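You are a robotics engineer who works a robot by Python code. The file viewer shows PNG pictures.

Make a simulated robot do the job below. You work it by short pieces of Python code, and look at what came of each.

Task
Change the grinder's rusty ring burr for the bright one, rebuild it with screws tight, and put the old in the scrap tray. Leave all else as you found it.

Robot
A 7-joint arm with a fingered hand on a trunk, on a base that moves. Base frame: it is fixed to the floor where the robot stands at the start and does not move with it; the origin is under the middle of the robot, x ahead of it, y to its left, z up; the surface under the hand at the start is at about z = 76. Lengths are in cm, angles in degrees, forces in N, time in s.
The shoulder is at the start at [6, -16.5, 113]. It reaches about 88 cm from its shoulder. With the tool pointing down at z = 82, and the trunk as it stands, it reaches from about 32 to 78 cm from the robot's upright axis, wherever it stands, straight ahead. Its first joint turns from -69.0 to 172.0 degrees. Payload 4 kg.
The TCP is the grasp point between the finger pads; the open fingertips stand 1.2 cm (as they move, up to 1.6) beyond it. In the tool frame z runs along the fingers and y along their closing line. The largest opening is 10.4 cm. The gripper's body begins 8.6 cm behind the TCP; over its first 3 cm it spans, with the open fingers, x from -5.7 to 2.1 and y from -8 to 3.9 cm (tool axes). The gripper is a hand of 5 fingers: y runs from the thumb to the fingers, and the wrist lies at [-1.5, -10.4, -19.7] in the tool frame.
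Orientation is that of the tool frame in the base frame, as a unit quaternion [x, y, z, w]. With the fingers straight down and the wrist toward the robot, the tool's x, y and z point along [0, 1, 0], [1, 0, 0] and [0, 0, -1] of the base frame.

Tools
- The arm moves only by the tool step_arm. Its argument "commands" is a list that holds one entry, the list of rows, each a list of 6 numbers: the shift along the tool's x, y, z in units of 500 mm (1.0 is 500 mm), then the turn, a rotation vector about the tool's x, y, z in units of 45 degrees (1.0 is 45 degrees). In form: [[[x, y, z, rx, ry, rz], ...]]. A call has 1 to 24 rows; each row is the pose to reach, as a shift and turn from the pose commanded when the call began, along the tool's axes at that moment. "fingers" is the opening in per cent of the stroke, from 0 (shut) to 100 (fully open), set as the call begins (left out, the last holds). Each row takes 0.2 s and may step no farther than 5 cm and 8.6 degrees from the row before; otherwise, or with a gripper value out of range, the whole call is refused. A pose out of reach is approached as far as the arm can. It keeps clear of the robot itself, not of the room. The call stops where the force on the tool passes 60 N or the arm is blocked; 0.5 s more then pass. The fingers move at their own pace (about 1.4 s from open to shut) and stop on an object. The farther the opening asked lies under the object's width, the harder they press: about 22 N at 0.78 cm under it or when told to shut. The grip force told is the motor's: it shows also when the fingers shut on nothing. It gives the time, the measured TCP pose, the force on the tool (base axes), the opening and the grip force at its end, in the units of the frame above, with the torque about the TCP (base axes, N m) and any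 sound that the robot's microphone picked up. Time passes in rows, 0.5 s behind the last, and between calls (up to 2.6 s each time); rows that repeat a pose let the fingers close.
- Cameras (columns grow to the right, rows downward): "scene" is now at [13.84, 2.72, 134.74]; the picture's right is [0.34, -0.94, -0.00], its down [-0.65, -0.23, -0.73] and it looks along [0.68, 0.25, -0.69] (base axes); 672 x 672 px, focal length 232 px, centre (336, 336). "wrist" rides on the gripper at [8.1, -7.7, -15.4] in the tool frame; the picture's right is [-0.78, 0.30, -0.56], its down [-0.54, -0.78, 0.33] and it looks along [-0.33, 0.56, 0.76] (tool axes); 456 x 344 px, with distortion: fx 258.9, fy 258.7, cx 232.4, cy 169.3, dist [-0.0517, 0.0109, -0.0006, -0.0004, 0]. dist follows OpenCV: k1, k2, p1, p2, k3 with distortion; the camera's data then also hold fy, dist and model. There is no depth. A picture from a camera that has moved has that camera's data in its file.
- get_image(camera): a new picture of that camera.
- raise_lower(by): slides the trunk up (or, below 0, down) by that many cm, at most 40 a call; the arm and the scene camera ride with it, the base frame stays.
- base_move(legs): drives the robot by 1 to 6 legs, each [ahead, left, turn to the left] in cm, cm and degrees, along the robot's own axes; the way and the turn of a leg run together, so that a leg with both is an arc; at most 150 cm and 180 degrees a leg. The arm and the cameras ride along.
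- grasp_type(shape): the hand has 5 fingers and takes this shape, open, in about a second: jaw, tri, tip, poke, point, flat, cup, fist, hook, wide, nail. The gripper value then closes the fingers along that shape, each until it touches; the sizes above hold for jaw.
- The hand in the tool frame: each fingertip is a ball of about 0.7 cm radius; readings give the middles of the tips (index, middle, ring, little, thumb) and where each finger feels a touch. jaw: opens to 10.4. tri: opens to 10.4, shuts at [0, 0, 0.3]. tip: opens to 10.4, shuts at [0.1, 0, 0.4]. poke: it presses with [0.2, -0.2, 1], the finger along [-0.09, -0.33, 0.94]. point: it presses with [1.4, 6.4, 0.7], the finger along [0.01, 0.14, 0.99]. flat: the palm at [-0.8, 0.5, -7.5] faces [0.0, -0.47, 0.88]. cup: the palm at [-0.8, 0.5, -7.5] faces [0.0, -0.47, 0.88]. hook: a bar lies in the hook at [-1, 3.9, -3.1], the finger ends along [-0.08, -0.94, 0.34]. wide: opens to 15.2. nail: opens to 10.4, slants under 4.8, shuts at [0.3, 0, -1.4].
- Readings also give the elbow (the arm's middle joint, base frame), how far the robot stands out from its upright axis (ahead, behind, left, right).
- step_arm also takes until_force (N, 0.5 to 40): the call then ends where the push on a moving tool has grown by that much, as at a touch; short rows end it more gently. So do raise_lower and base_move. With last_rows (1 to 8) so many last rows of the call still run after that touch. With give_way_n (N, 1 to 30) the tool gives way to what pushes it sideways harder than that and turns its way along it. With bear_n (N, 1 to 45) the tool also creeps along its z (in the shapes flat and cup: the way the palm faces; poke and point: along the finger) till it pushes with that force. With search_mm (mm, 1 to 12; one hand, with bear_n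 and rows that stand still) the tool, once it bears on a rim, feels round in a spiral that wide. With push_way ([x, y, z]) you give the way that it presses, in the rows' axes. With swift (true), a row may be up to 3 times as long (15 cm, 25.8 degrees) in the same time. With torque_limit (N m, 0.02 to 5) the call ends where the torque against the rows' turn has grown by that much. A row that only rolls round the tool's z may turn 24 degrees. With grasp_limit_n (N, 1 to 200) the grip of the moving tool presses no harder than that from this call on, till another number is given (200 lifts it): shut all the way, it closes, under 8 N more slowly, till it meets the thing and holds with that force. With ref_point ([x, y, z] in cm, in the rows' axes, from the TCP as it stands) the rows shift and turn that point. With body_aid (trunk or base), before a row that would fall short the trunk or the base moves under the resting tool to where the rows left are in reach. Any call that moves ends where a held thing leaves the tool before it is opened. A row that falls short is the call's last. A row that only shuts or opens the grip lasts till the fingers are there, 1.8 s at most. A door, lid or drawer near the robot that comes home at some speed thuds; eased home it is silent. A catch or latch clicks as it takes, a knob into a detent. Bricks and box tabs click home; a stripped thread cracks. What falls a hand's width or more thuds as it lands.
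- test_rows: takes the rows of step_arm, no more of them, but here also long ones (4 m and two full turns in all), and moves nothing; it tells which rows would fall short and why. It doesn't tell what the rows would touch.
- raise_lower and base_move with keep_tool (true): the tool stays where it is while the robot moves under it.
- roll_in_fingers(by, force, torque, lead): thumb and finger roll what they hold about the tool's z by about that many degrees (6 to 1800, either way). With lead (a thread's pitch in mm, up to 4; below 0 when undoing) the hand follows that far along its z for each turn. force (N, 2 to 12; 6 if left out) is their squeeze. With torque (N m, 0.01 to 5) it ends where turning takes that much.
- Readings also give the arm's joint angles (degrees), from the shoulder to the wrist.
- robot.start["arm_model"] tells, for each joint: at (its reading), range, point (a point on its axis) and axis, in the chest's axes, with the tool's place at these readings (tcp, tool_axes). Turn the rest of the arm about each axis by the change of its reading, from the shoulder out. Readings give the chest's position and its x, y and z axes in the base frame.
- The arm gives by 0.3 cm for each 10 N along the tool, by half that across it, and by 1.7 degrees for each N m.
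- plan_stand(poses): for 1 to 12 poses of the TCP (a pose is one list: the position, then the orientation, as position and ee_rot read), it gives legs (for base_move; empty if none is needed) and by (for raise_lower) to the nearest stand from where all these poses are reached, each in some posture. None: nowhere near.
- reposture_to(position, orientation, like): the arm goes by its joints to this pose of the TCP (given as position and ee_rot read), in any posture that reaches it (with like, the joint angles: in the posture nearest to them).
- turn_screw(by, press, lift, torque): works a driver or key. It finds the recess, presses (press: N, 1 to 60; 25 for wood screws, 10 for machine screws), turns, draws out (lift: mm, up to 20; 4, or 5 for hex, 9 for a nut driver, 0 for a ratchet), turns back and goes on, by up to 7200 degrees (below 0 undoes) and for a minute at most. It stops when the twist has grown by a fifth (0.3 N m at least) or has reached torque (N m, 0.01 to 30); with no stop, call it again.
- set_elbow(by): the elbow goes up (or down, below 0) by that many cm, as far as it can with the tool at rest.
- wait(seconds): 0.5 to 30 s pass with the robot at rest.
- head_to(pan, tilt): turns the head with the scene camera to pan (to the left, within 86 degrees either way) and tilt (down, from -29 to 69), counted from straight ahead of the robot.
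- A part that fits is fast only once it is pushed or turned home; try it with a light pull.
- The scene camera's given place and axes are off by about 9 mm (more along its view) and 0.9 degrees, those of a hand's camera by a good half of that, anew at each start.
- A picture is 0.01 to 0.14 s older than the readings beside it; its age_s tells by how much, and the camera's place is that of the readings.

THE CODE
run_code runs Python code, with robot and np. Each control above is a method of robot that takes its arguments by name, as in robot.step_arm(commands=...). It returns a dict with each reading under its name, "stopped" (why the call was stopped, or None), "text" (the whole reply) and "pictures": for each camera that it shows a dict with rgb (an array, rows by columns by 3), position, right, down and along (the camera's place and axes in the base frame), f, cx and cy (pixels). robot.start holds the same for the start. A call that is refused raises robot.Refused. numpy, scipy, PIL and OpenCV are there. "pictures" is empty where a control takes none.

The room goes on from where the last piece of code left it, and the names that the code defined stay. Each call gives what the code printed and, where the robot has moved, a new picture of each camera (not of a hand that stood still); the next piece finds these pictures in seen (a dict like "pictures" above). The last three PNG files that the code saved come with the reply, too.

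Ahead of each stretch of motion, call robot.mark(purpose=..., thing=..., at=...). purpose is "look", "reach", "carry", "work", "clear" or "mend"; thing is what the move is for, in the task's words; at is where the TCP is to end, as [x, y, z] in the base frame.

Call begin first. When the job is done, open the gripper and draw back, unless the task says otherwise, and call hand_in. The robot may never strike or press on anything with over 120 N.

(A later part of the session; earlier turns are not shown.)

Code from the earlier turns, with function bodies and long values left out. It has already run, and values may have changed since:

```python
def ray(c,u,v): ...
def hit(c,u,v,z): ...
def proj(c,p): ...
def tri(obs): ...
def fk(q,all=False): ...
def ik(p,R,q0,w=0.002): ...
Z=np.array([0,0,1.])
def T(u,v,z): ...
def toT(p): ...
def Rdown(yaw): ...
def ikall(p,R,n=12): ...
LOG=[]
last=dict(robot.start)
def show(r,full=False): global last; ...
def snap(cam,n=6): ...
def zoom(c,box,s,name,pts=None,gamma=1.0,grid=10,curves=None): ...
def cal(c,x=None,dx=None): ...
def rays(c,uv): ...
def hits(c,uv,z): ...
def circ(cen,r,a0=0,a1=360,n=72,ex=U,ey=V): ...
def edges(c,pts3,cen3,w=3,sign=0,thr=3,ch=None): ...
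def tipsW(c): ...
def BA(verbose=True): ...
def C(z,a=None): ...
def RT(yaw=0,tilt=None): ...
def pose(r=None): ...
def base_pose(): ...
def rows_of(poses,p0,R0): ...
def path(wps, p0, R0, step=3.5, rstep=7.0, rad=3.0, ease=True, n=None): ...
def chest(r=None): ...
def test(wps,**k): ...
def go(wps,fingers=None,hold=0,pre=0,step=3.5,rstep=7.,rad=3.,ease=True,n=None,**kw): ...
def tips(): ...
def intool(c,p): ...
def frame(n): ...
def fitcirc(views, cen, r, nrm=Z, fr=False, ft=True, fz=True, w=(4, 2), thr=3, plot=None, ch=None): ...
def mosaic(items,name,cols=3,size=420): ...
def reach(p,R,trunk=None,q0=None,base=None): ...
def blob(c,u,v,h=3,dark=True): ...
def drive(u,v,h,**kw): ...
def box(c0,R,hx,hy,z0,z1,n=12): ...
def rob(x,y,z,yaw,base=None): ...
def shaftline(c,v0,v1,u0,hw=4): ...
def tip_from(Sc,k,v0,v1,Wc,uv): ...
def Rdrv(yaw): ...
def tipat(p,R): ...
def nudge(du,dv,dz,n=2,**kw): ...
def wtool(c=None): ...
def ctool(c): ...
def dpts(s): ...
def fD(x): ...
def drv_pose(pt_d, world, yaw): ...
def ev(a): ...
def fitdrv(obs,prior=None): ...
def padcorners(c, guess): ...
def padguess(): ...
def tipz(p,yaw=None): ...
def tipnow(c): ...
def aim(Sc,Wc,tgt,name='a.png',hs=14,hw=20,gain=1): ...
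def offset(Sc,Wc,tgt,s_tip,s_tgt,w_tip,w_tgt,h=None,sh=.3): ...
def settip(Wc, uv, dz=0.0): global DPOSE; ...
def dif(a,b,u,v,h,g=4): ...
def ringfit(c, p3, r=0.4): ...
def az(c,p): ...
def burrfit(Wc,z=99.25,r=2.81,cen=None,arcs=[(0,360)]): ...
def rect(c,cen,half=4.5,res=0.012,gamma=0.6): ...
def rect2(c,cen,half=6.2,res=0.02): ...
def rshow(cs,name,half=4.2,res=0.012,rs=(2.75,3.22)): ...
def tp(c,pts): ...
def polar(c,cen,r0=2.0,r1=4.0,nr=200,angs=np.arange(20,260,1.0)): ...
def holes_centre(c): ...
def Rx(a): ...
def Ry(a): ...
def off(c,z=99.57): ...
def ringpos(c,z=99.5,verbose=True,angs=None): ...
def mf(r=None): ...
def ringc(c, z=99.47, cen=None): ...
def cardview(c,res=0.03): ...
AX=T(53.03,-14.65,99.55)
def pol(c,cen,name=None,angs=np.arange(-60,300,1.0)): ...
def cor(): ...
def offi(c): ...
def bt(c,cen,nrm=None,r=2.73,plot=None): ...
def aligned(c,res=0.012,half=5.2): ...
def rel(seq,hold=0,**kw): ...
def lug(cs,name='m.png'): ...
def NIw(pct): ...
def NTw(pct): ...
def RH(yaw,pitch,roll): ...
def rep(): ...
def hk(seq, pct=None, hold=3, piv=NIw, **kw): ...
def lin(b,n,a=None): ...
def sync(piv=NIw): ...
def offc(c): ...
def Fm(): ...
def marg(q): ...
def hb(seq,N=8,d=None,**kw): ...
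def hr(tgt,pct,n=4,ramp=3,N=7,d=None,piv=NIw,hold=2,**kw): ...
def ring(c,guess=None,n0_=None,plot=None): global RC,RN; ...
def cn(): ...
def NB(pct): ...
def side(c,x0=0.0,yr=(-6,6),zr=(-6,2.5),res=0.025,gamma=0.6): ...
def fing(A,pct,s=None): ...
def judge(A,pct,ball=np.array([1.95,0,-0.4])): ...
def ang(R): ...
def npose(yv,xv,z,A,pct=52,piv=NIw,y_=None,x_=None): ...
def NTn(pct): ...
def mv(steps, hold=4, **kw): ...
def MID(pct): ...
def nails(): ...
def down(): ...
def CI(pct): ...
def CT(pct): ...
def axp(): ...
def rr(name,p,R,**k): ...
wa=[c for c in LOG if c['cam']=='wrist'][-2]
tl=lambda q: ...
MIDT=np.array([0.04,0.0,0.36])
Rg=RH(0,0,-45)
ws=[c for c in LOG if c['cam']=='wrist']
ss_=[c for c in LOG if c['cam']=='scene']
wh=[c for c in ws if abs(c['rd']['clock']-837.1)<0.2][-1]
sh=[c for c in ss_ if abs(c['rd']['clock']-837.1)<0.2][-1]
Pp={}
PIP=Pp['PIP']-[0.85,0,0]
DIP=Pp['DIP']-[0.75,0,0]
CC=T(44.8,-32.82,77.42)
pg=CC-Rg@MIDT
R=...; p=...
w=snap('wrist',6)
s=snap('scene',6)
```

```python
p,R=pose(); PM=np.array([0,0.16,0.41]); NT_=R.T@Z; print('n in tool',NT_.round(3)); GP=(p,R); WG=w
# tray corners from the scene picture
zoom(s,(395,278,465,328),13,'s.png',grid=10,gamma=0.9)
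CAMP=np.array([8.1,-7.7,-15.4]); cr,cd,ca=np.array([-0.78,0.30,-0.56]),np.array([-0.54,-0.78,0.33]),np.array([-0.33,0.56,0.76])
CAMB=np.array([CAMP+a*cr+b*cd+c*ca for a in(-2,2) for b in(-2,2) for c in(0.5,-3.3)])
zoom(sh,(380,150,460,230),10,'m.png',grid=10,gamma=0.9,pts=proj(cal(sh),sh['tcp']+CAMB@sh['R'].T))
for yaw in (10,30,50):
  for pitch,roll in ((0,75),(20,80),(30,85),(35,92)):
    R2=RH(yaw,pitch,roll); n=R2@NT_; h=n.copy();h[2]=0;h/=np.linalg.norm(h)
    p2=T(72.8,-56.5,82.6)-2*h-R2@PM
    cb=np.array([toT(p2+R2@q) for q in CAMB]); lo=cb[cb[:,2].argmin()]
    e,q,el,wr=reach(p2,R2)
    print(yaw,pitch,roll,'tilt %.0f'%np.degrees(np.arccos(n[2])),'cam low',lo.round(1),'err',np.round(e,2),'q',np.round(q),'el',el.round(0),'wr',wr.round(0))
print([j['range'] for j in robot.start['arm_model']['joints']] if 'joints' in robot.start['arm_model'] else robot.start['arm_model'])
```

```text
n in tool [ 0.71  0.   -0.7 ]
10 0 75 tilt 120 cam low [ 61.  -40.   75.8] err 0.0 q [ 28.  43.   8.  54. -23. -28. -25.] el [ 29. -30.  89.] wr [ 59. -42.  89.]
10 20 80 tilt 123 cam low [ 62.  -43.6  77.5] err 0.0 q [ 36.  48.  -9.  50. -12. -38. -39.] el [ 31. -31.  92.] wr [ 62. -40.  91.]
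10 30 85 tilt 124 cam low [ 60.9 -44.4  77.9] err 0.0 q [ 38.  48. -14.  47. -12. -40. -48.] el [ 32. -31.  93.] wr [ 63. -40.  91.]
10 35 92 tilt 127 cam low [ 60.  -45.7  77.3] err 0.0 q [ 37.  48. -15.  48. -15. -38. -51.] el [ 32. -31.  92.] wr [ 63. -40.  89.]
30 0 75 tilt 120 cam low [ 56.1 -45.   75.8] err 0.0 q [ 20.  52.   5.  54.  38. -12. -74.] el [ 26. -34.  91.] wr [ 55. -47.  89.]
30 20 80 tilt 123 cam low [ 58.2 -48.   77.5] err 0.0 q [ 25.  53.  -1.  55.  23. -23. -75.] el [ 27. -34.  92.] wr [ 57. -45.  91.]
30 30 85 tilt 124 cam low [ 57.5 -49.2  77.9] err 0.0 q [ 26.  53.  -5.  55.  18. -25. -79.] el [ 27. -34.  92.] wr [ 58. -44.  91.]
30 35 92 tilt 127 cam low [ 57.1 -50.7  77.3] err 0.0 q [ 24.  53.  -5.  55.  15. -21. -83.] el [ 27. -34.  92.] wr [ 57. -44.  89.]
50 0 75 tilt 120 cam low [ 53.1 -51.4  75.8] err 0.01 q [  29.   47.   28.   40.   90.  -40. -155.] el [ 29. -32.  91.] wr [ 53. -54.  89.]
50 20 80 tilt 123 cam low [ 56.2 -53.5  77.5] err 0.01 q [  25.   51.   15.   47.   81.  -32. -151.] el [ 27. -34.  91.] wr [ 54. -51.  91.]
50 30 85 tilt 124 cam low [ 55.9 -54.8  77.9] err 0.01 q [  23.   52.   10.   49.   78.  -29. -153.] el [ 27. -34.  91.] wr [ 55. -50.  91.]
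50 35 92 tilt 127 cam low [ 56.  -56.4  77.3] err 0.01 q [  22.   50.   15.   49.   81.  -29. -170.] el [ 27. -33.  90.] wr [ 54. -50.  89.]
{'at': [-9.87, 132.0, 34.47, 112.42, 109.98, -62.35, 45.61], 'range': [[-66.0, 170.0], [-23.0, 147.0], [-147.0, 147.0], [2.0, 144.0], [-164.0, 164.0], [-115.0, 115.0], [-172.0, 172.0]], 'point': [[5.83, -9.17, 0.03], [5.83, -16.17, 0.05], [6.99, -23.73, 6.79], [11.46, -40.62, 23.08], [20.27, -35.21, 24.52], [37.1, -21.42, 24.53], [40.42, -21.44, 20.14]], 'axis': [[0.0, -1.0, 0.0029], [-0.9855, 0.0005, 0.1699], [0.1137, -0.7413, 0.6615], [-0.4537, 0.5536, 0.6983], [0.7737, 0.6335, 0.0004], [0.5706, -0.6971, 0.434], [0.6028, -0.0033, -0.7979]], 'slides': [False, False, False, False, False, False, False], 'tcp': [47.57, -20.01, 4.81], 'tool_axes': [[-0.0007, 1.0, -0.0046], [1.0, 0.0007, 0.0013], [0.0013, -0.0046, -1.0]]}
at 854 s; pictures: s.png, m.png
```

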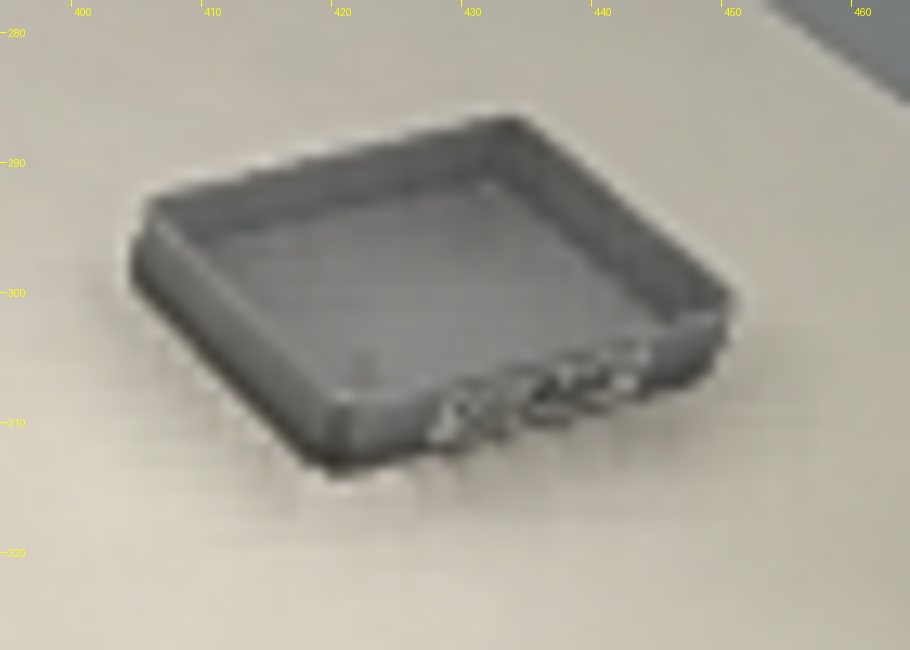

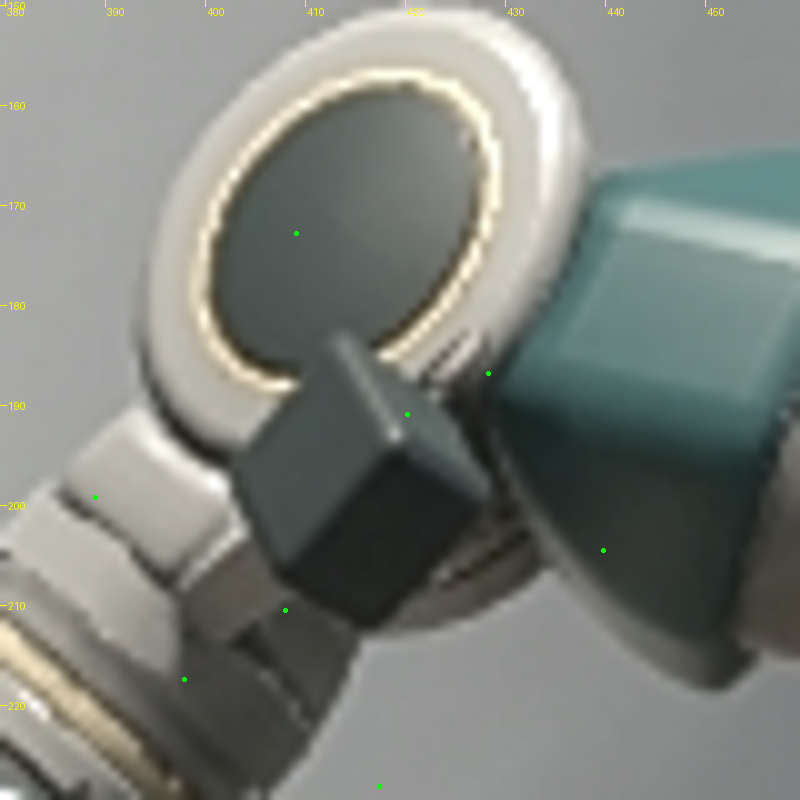

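```python
b=hit(cal(s),420.5,313.8,76); print('near foot',toT(b))
for z in (78,78.5,79):
    cs=np.array([toT(hit(cal(s),u,v,z)) for u,v in [(406,293.3),(434,286.5),(450.8,300.5),(420.5,308.3)]]); print(z,cs[:,:2].round(1).tolist(),cs.mean(0).round(1))
CAMB=np.array([CAMP+a*cr+b*cd+c*ca for a in(-1.3,1.3) for b in(-1.3,1.3) for c in(0.2,-2.5)])
p,R=base_pose()
q=T(51,-38.5,86.5); R1=RH(8,3,-18)
robot.mark(purpose='carry',thing='rusty ring burr to the scrap tray',at=[float(x) for x in T(73.5,-58,82.8)])
r=go([(p+[0,0,3.5],R),(q,R1)],step=2.2,rstep=5,rad=1.5,hold=3); print(Fm(),last['fingertips'])
w=snap('wrist',6); s=snap('scene',6); p,R=pose()
cen,nr,_=bt(w,p+R@(PM+0.4*NT_),nrm=R@NT_,r=2.79); print('in tool',(R.T@(cen-p)).round(2),(R.T@nr).round(3))
zoom(w,(150,130,310,300),5.5,'w.png',grid=20,gamma=0.8)
```

```text
near foot [ 67.94 -50.53  76.  ]
78 [[78.8, -50.8], [78.8, -64.1], [68.6, -64.1], [68.8, -50.5]] [ 73.7 -57.4  78. ]
78.5 [[78.2, -50.3], [78.2, -63.5], [68.1, -63.4], [68.3, -50.0]] [ 73.2 -56.8  78.5]
79 [[77.7, -49.8], [77.6, -62.9], [67.6, -62.8], [67.8, -49.5]] [ 72.7 -56.3  79. ]
t 857.1 T [ 51.04 -38.55  86.43] yaw 8.2 z [-0.09  0.3  -0.95] F [ 0.18 -0.09 -1.7 ] M [-0.03 -0.01  0.  ] w 5.89 ff 14.0 stop None
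    mean force: [0.3, 0.37, -1.33]
    touch: [[-0.13, 3.45, 0.44], -, -, -, [0.1, -3.11, 0.37]]
    joints allow a turn about the tool's z of: [200.0, -80.0]
[ 0.21 -0.43 -1.33] [[-0.04, 3.75, 0.39], [-0.86, -0.22, -5.9], [-2.55, -0.42, -6.51], [-3.74, -0.61, -6.97], [0.01, -3.57, 0.3]]
circle [ 51.09 -38.03  86.29] tilt [-2.2 25.5] r 2.79 n [76] med res 0.09
in tool [0.44 0.13 0.28] [ 0.7  -0.02 -0.71]
at 857 s; pictures: scene, wrist, w.png
```

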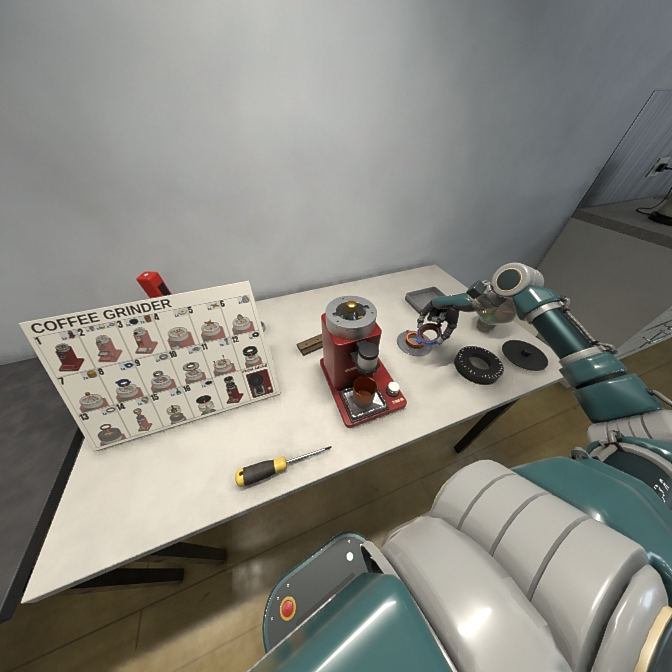

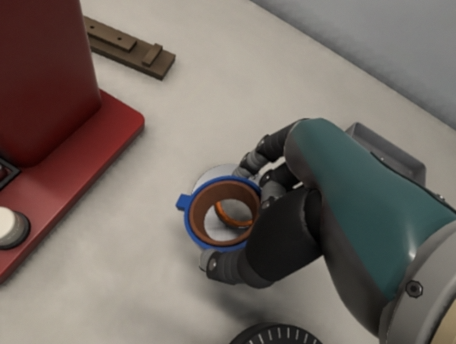

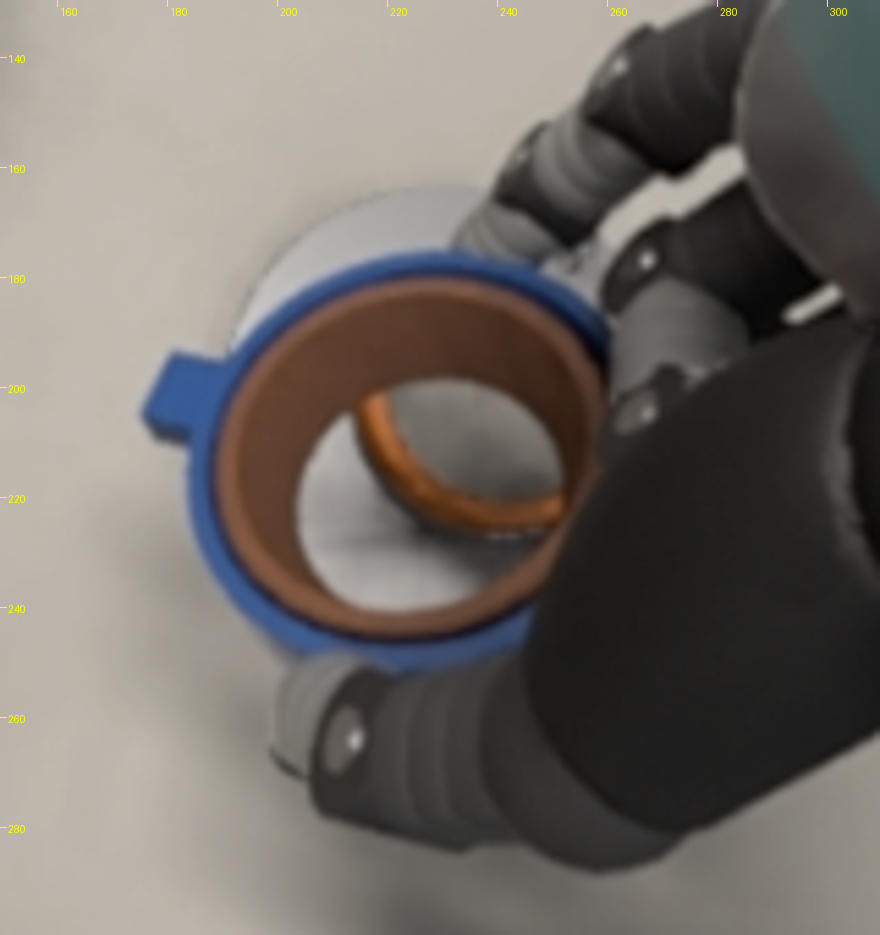

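```python
TRC=T(73.3,-56.9,76)
RP=RH(12,28,85); n=RP@NT_; h=n*[1,1,0]; h/=np.linalg.norm(h); print(toT(n))
PP=TRC+[0,0,6.4]-1.8*h; print(toT(PP))
Ra=RH(12,12,18); Rb=RH(12,20,42); print(np.degrees(np.arccos((Rb@NT_)[2])))
W1_=[(T(66,-51.5,87.5),Ra),(PP+[0,0,1.2]-Rb@PM,Rb)]
test(W1_,step=3,rstep=6)
test(W1_+[(PP-RP@PM,RP)],step=3,rstep=6)
q0=None
for P_,R_ in path(W1_+[(PP-RP@PM,RP)],*base_pose(),step=3,rstep=6)[::2]:
    e,q0,el,wr=reach(P_,R_,q0=q0); cb=np.array([toT(P_+R_@q) for q in CAMB]); print(toT(P_).round(1),np.round(e,2),np.round(q0),el.round(0),wr.round(0),cb[cb[:,2].argmin()].round(1))
```

```text
[-0.45  0.68 -0.57]
[ 74.3 -58.4  82.4]
87.37931670471454
13 would fall short: row 12, 13 (row 12: the arm is stretched; short by 0.8 cm and 2.0 degrees; no clear posture reaches the last pose from here; it does with the base 10.0 cm ahead and 0.0 to the left; with body_aid the robot looks for a place from which the rows are in reach)
fingertips at the last pose, as now bent (base frame): [[94.9, -18.8, 82.3], [91.1, -17.2, 88.6], [91.8, -17.7, 90.1], [92.4, -17.9, 91.3], [89.3, -23.0, 84.9]]
21 every row is in reach
fingertips at the last pose, as now bent (base frame): [[94.7, -18.9, 80.6], [88.6, -15.8, 83.7], [88.8, -15.1, 85.4], [88.9, -14.5, 86.5], [89.5, -22.8, 84.1]]
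[ 52.  -39.3  86.6] 0.0 [-33.  68.  48.  90.  93. -73. -10.] [ 13. -42.  99.] [ 44. -47. 106.] [ 43.4 -36.3 102.9]
[ 55.9 -42.7  86.8] 0.0 [-33.  79.  41.  82.  94. -67. -15.] [ 17. -43. 104.] [ 48. -48. 107.] [ 47.4 -37.4 102.6]
[ 60.1 -46.4  87.1] 0.0 [-42.  93.  36.  71. 101. -57. -22.] [ 21. -42. 111.] [ 53. -48. 108.] [ 51.5 -38.7 101.7]
[ 64.4 -50.1  87.4] 0.0 [-54. 105.  37.  59. 107. -50. -30.] [ 27. -40. 114.] [ 57. -48. 108.] [ 55.5 -40.2 100.5]
[ 68.3 -53.3  86.5] 0.0 [-64. 117.  30.  46. 118. -42. -39.] [ 33. -36. 115.] [ 61. -48. 107.] [ 60.7 -39.6  97.5]
[ 71.9 -56.3  84.9] 2.41 [-64. 129.   0.  45. 144. -27. -48.] [ 37. -32. 117.] [ 63. -46. 105.] [ 63.9 -41.1  93.3]
[ 74.1 -58.1  83.8] 4.42 [-64. 130.  -0.  50. 120. -20. -32.] [ 37. -32. 117.] [ 62. -45. 103.] [ 65.2 -42.1  89.4]
[ 74.2 -58.1  83.4] 4.15 [-64. 130.  -0.  55.  84. -17.  -4.] [ 37. -32. 117.] [ 62. -43. 100.] [ 63.9 -42.1  86.1]
[ 74.1 -58.1  83.1] 4.33 [-64. 130.  -0.  60.  50. -21.  21.] [ 37. -32. 117.] [ 61. -41.  98.] [ 62.7 -42.7  82.9]
[ 74.1 -58.   82.7] 5.04 [-64. 128.  -0.  65.  28. -28.  34.] [ 37. -32. 117.] [ 59. -41.  96.] [ 61.5 -43.9  79.8]
[ 74.1 -58.   82.5] 5.56 [-64. 128.  -0.  67.  20. -31.  36.] [ 36. -33. 117.] [ 58. -40.  95.] [ 60.9 -44.7  78.4]
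at 857 s; pictures: scene, wrist
```

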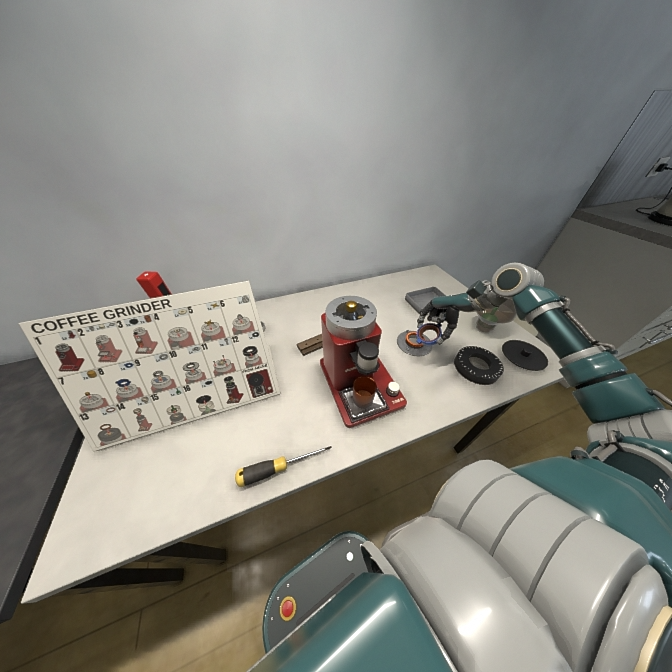

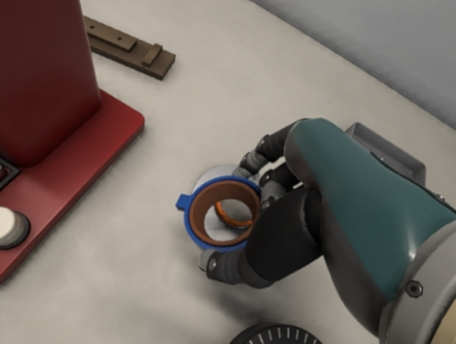

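```python
for b in [(10,4,9.6),(10,2,6),(9,0,5)]:
    print(b)
    for nm,P_,R_ in [('mid',T(66,-51.5,87.5),Ra),('pre',PP+[0,0,1.2]-Rb@PM,Rb),('pour',PP-RP@PM,RP),('seat',AX+[0,0,2],RH(0,0,-45))]:
        rr('  '+nm,P_,R_,base=b)
```

```text
(10, 4, 9.6)
  mid err 0.0 q [-46.  93.  41.  74.  85. -57. -21.] elbow [ 27. -44. 111.] wrist [ 59. -48. 108.]
  pre err 0.02 q [-64. 124.  10.  51. 111. -27. -29.] elbow [ 41. -36. 116.] wrist [ 67. -47. 102.]
  pour err 1.84 q [-64. 125.   0.  75.  15. -40.  40.] elbow [ 41. -35. 116.] wrist [ 61. -41.  92.]
  seat err 0.0 q [-29.  65.  55. 131.  97. -66.  50.] elbow [ 19. -43.  98.] wrist [ 43. -30. 114.]
(10, 2, 6)
  mid err 0.0 q [-52.  99.  43.  77.  87. -54. -16.] elbow [ 27. -46. 113.] wrist [ 59. -48. 108.]
  pre err 0.11 q [-64. 134.   2.  54. 119. -23. -26.] elbow [ 42. -36. 118.] wrist [ 67. -47. 102.]
  pour err 2.63 q [-64. 132.   0.  78.  18. -42.  41.] elbow [ 41. -36. 118.] wrist [ 61. -41.  93.]
  seat err 0.0 q [-29.  74.  48. 133.  96. -57.  54.] elbow [ 18. -47. 102.] wrist [ 43. -30. 114.]
(9, 0, 5)
  mid err 0.0 q [-56. 103.  45.  78.  87. -53. -12.] elbow [ 27. -48. 114.] wrist [ 59. -48. 108.]
  pre err 0.45 q [-64. 138.   0.  56. 119. -22. -22.] elbow [ 42. -36. 119.] wrist [ 67. -47. 102.]
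  pour err 3.22 q [-64. 136.   0.  79.  21. -42.  41.] elbow [ 41. -37. 119.] wrist [ 60. -41.  93.]
  seat err 0.0 q [-32.  82.  46. 133.  95. -49.  59.] elbow [ 19. -49. 106.] wrist [ 43. -30. 114.]
at 857 s; pictures: none, as the robot has not moved
```

```python
drive(9.5,4.5,9.6)
W1_=[(T(67,-52,87.0),Ra),(PP+[0,0,1.2]-Rb@PM,Rb)]
test(W1_,step=3,rstep=6)
test(W1_+[(PP-RP@PM,RP)],step=3,rstep=6)
print(last['joint angles'],toT(last['elbow']))
```

```text
t 858.5 T [ 56.63 -40.25  86.35] yaw 8.2 z [-0.09  0.3  -0.95] F [ 0.96  0.87 -1.8 ] M [ 0.03 -0.01  0.04] w 5.89 ff 13.6 stop None
    touch: [[-0.13, 3.44, 0.4], -, -, -, [0.12, -3.1, 0.4]]
base [9.31 4.19] 9.6
13 every row is in reach
fingertips at the last pose, as now bent (base frame): [[94.9, -19.0, 82.5], [91.1, -17.3, 88.7], [91.9, -17.8, 90.3], [92.4, -18.0, 91.5], [89.4, -23.1, 85.1]]
20 every row is in reach
fingertips at the last pose, as now bent (base frame): [[94.7, -19.1, 80.8], [88.7, -15.9, 83.8], [88.8, -15.2, 85.5], [89.0, -14.6, 86.7], [89.5, -23.0, 84.3]]
[-33.5, 65.3, 50.5, 92.8, 93.1, -74.7, -8.9] [ 17.51 -42.64  98.09]
at 859 s; pictures: scene, wrist
```

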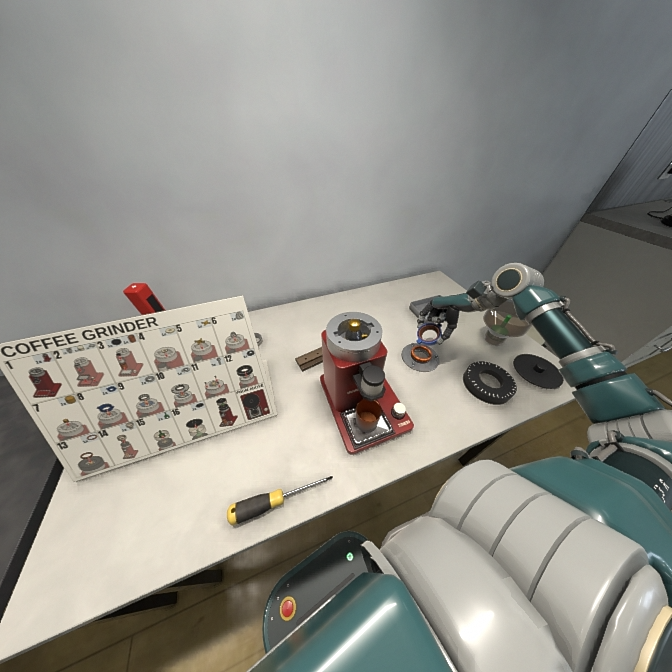

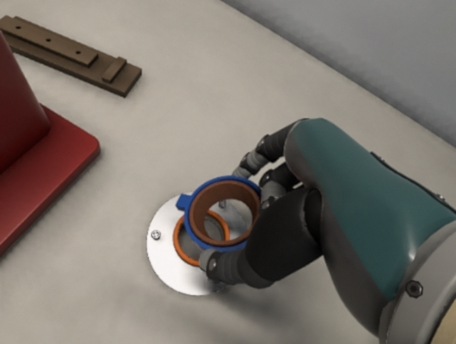

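```python
r=go(W1_,step=3,rstep=6,hold=1); print(last['joint angles'],toT(last['elbow']))
w=snap('wrist',4); s=snap('scene',6); p,R=pose()
tc=[T(78.3,-50.4,78.4),T(78.3,-63.6,78.4),T(68.2,-63.5,78.4),T(68.4,-50.1,78.4)]
zoom(w,(0,0,456,344),2.2,'w.png',grid=20,gamma=0.8,pts=proj(cal(w),tc)); zoom(s,(390,250,520,370),7,'s.png',grid=10,gamma=0.8,pts=proj(cal(s),tc))
test([(PP-RP@PM,RP)],rstep=4.5)
```

```text
t 862.3 T [ 74.36 -58.2   84.06] yaw 12.1 z [-0.11 -0.71 -0.7 ] F [ 0.38  0.81 -2.6 ] M [0.02 0.01 0.01] w 5.88 ff 13.7 stop None
    touch: [[-0.22, 3.47, 0.39], -, -, -, [-0.03, -3.11, 0.25]]
    joints allow a turn about the tool's z of: [0.0, 0.0]
[-64.3, 119.2, 21.2, 51.9, 97.8, -32.5, -26.1] [ 39.28 -36.73 115.31]
12 would fall short: row 11, 12 (row 11: joint 1 at its end (1 is at the shoulder); short by 0.4 cm and 5.0 degrees; another posture of the arm reaches the last pose; with body_aid the robot looks for a place from which the rows are in reach)
fingertips at the last pose, as now bent (base frame): [[94.7, -19.1, 80.8], [88.7, -15.9, 83.8], [88.8, -15.2, 85.5], [89.0, -14.6, 86.7], [89.6, -22.9, 84.3]]
at 862 s; pictures: scene, wrist, w.png, s.png
```

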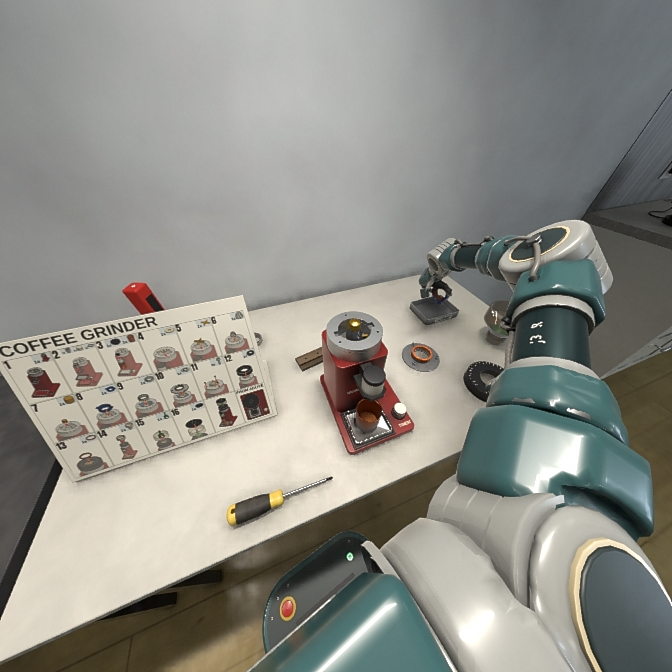

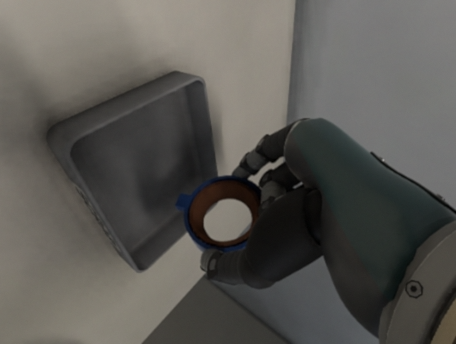

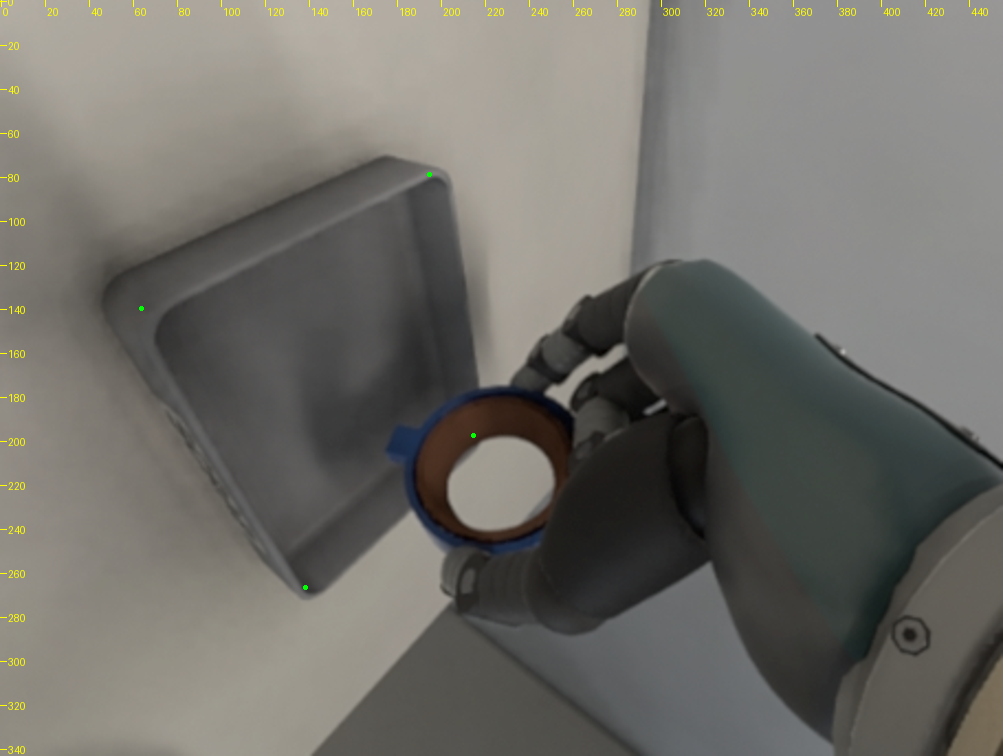

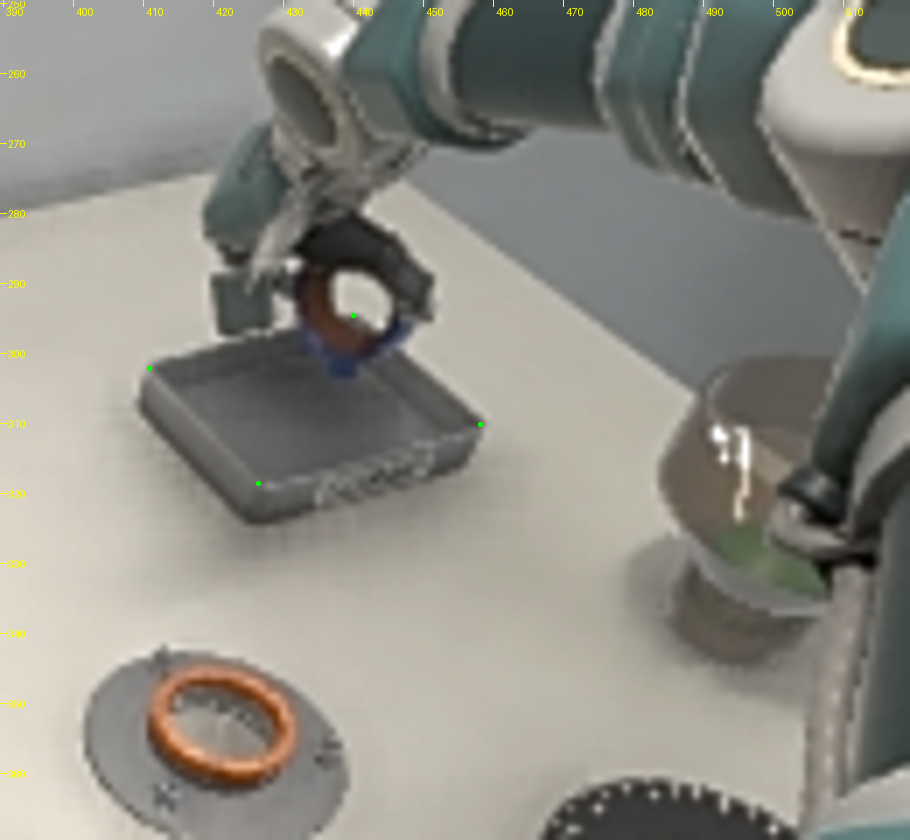

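```python
cen,nr,_=bt(w,p+R@(PM+0.4*NT_),nrm=R@NT_,r=2.79); print('in tool',(R.T@(cen-p)).round(2),(R.T@nr).round(3))
zoom(w,(160,150,290,280),7,'w.png',grid=20,gamma=0.6)
for A in [(22,28,85),(30,28,85),(22,20,80),(0,28,85),(35,35,90)]:
    R_=RH(*A); print(A); test([(PP-R_@PM,R_)],rstep=4.5)
```

```text
circle [ 74.41 -58.25  83.65] tilt [-12.6  55.6] r 2.79 n [72] med res 0.11
in tool [0.2  0.18 0.31] [ 0.68 -0.04 -0.73]
(22, 28, 85)
13 every row is in reach
fingertips at the last pose, as now bent (base frame): [[94.4, -18.7, 80.8], [87.8, -16.6, 83.8], [87.9, -15.9, 85.5], [87.9, -15.2, 86.7], [90.0, -23.3, 84.3]]
(30, 28, 85)
14 every row is in reach
fingertips at the last pose, as now bent (base frame): [[94.0, -18.4, 80.8], [87.2, -17.2, 83.8], [87.2, -16.5, 85.5], [87.1, -15.9, 86.7], [90.3, -23.6, 84.3]]
(22, 20, 80)
12 every row is in reach
fingertips at the last pose, as now bent (base frame): [[94.5, -18.5, 81.3], [87.9, -16.7, 84.4], [87.9, -16.2, 86.2], [87.9, -15.8, 87.4], [89.8, -23.5, 83.9]]
(0, 28, 85)
11 would fall short: row 7, 8, 9, 10, 11 (row 7: joint 1 at its end (1 is at the shoulder); short by 0.3 cm and 4.0 degrees; another posture of the arm reaches the last pose; with body_aid the robot looks for a place from which the rows are in reach)
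fingertips at the last pose, as now bent (base frame): [[95.1, -19.7, 80.8], [89.8, -15.3, 83.8], [90.1, -14.6, 85.5], [90.4, -14.1, 86.7], [89.3, -22.3, 84.3]]
(35, 35, 90)
17 every row is in reach
fingertips at the last pose, as now bent (base frame): [[93.7, -18.4, 80.4], [86.8, -17.8, 83.3], [86.6, -16.8, 84.9], [86.5, -16.1, 85.9], [90.6, -23.5, 84.7]]
at 862 s; pictures: scene, wrist, w.png
```

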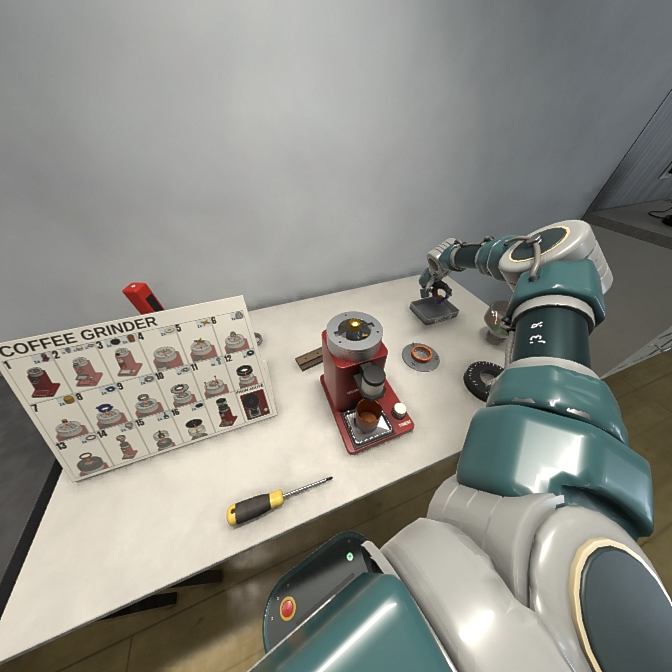

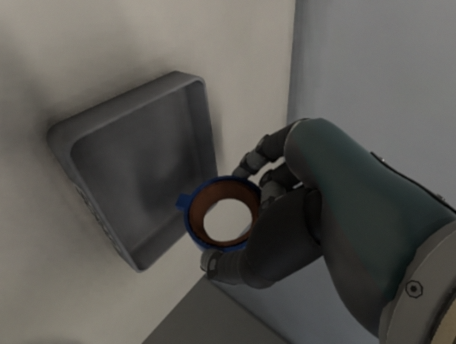

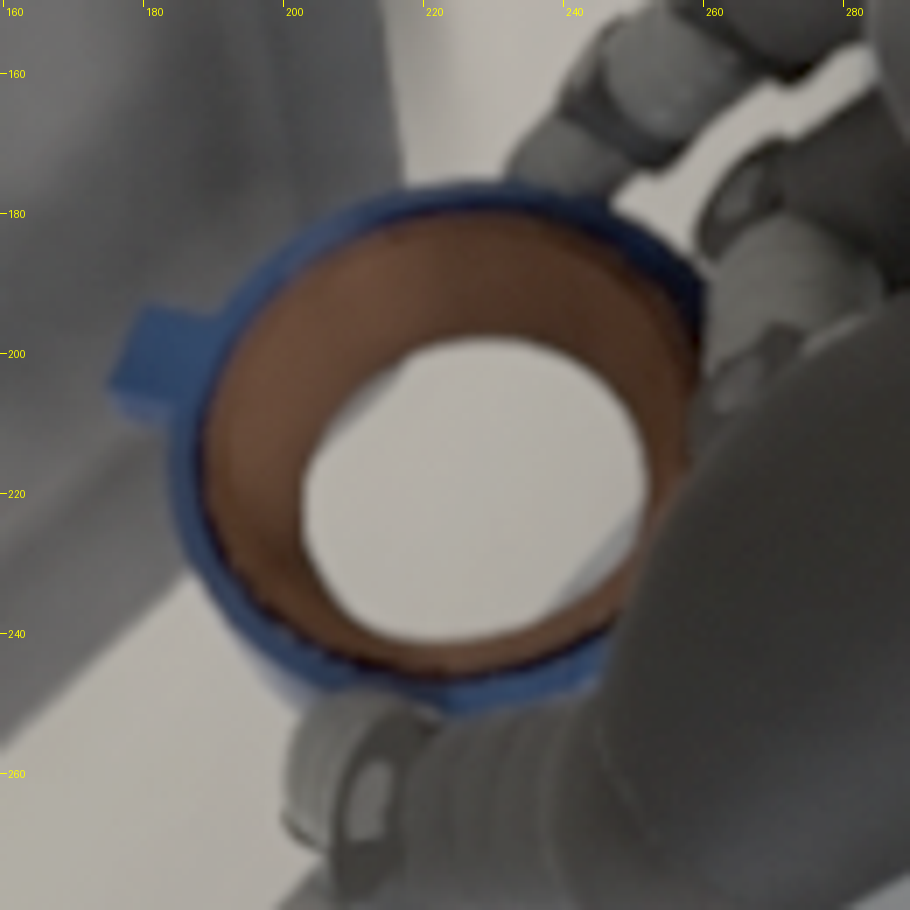

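```python
RP=RH(24,28,85); n=RP@NT_; h=n*[1,1,0]; h/=np.linalg.norm(h); PP=TRC+[0,0,6.4]-1.9*h
robot.mark(purpose='work',thing='rusty ring burr into the scrap tray',at=[float(x) for x in PP-RP@PM])
r=go([(PP-RP@PM,RP)],rstep=4.5,hold=4); print(last['joint angles'],toT(last['elbow']),Fm())
w=snap('wrist',4); s=snap('scene',6); p,R=pose()
zoom(w,(0,0,456,344),2.2,'w.png',grid=20,gamma=0.7); zoom(s,(390,250,520,370),7,'s.png',grid=10,gamma=0.8)
```

```text
t 866.8 T [ 74.37 -58.08  82.47] yaw 24.0 z [ 0.37 -0.93 -0.07] F [-0.19  0.31  0.2 ] M [ 0.02  0.02 -0.01] w 5.85 ff 14.0 stop None
    mean force: [0.05, -0.06, -0.22]
    touch: [[-0.05, 3.42, 0.38], -, -, -, [-0.01, -3.14, 0.21]]
    joints allow a turn about the tool's z of: [0.0, -30.0]
[-65.0, 116.3, 7.7, 73.5, -5.4, -36.0, 40.2] [ 37.8  -38.83 114.15] [-0.08 -0.02 -0.22]
at 867 s; pictures: scene, wrist, w.png, s.png
```

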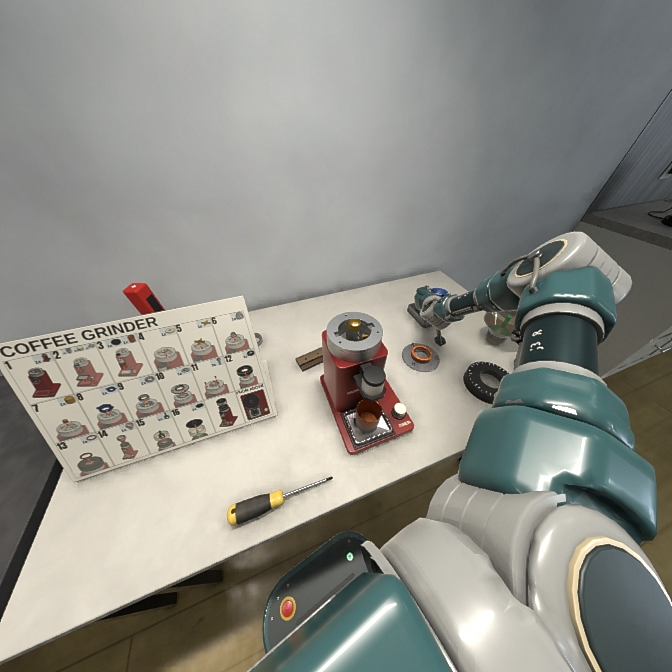

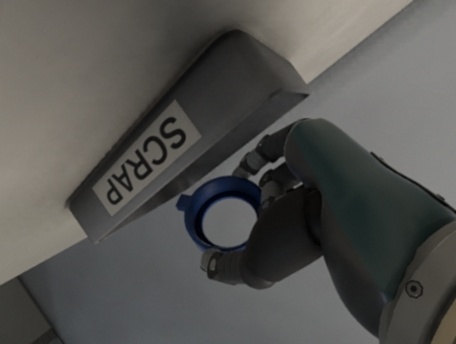

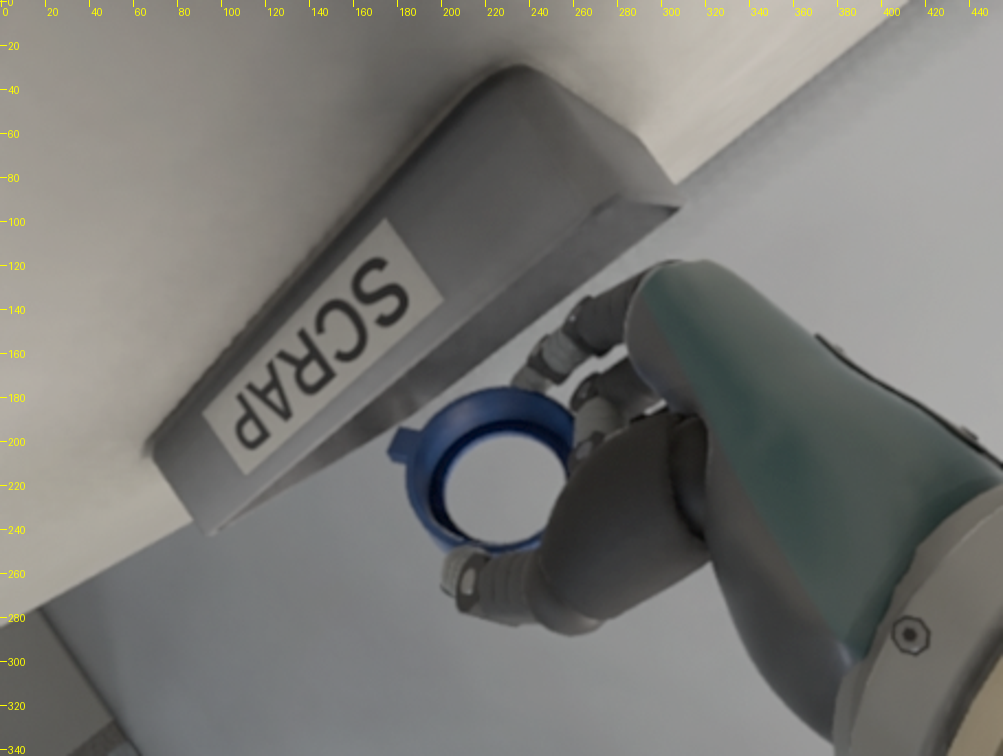

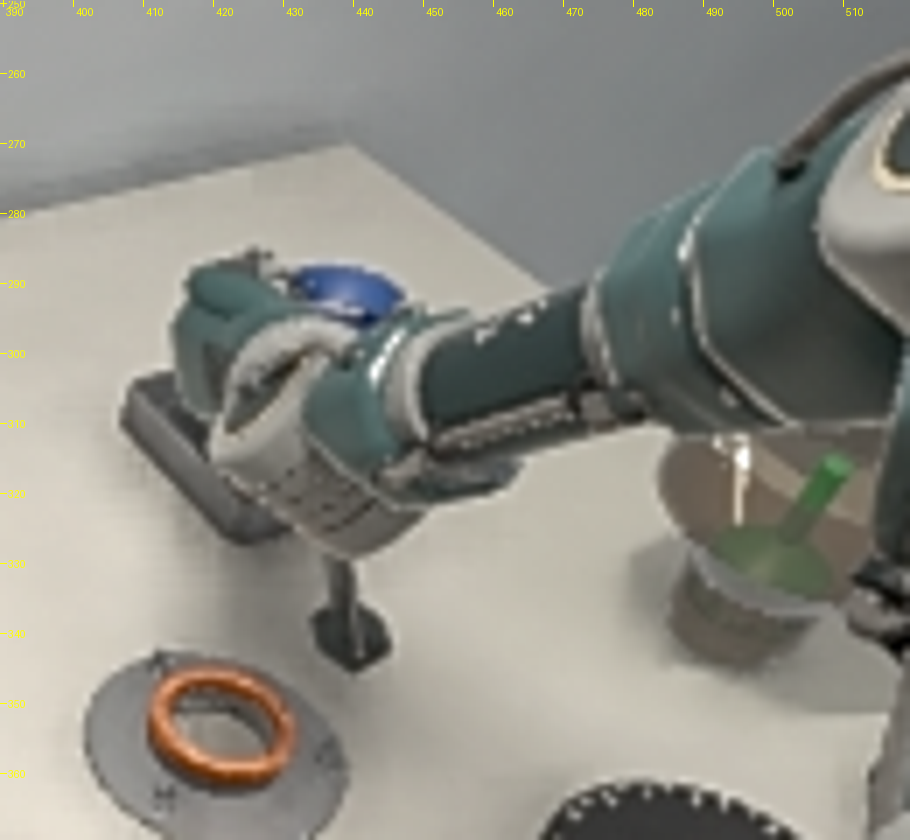

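```python
Rg=RH(0,0,-45); p,R=base_pose()
pe=AX+[0,0,4.6]-Rg@PM
W2_=[(T(71,-55,89),RH(18,18,48)),(T(62,-38,104.5),RH(6,4,-15)),(pe+[0,0,1.2]+T(1,-5,0),RH(0,0,-42)),(pe,Rg)]
test(W2_,step=3.8,rstep=7.5)
print(len(path(W2_,p,R,step=3.8,rstep=7.5)))
```

```text
24 every row is in reach
fingertips at the last pose, as now bent (base frame): [[57.5, 11.0, 104.1], [56.0, 4.8, 108.0], [56.5, 3.2, 107.3], [56.9, 2.0, 106.8], [51.0, 7.7, 104.1]]
24
at 867 s; pictures: scene, wrist
```

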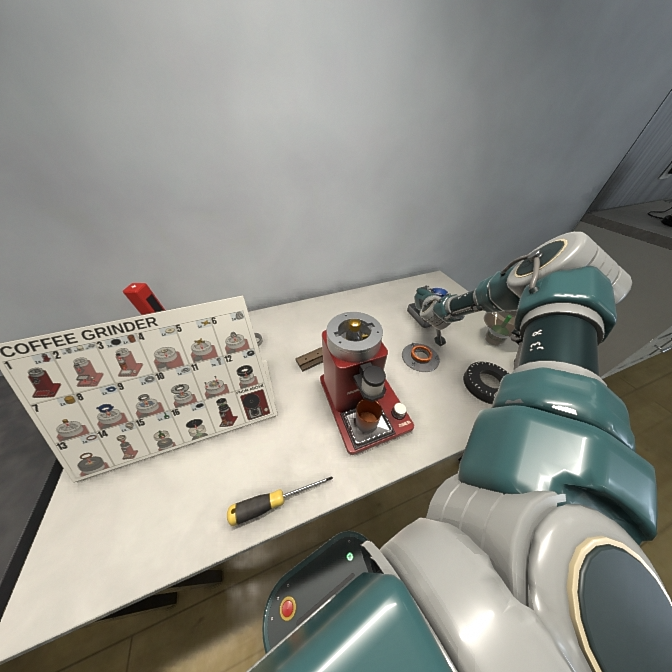

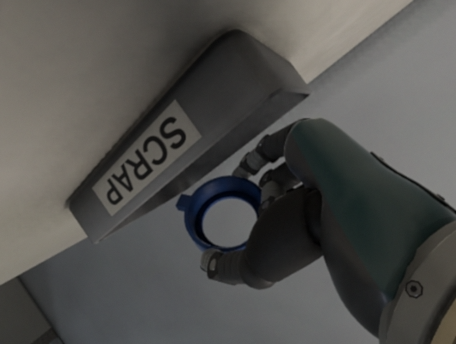

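```python
robot.mark(purpose='carry',thing='burr carrier back into the grinder',at=[float(x) for x in AX+[0,0,1.3]])
r=go(W2_,step=3.8,rstep=7.5); print(last['joint angles'],toT(last['elbow']),last['fingertips'])
w=snap('wrist',6); s=snap('scene',6); p,R=pose()
zoom(w,(150,130,320,320),5,'w.png',grid=20,gamma=0.7); zoom(s,(320,270,480,370),6,'s.png',grid=10,gamma=0.8,pts=proj(cal(s),tc))
```

```text
t 873.0 T [ 52.87 -14.93 104.48] yaw -0.2 z [ 0.    0.71 -0.7 ] F [ 0.08  0.4  -0.5 ] M [0.01 0.   0.05] w 5.81 ff 13.7 stop None
    touch: [[-0.16, 3.36, 0.38], -, -, -, [0.05, -2.99, 0.33]]
    joints allow a turn about the tool's z of: [10.0, -360.0]
[19.9, 139.5, -37.4, 130.0, 21.9, 24.3, 145.7] [ 15.04 -34.69 133.72] [[-0.04, 3.75, 0.39], [-0.86, -0.22, -5.9], [-2.55, -0.42, -6.51], [-3.74, -0.61, -6.97], [-0.1, -3.46, 0.3]]
at 873 s; pictures: scene, wrist, w.png, s.png
```

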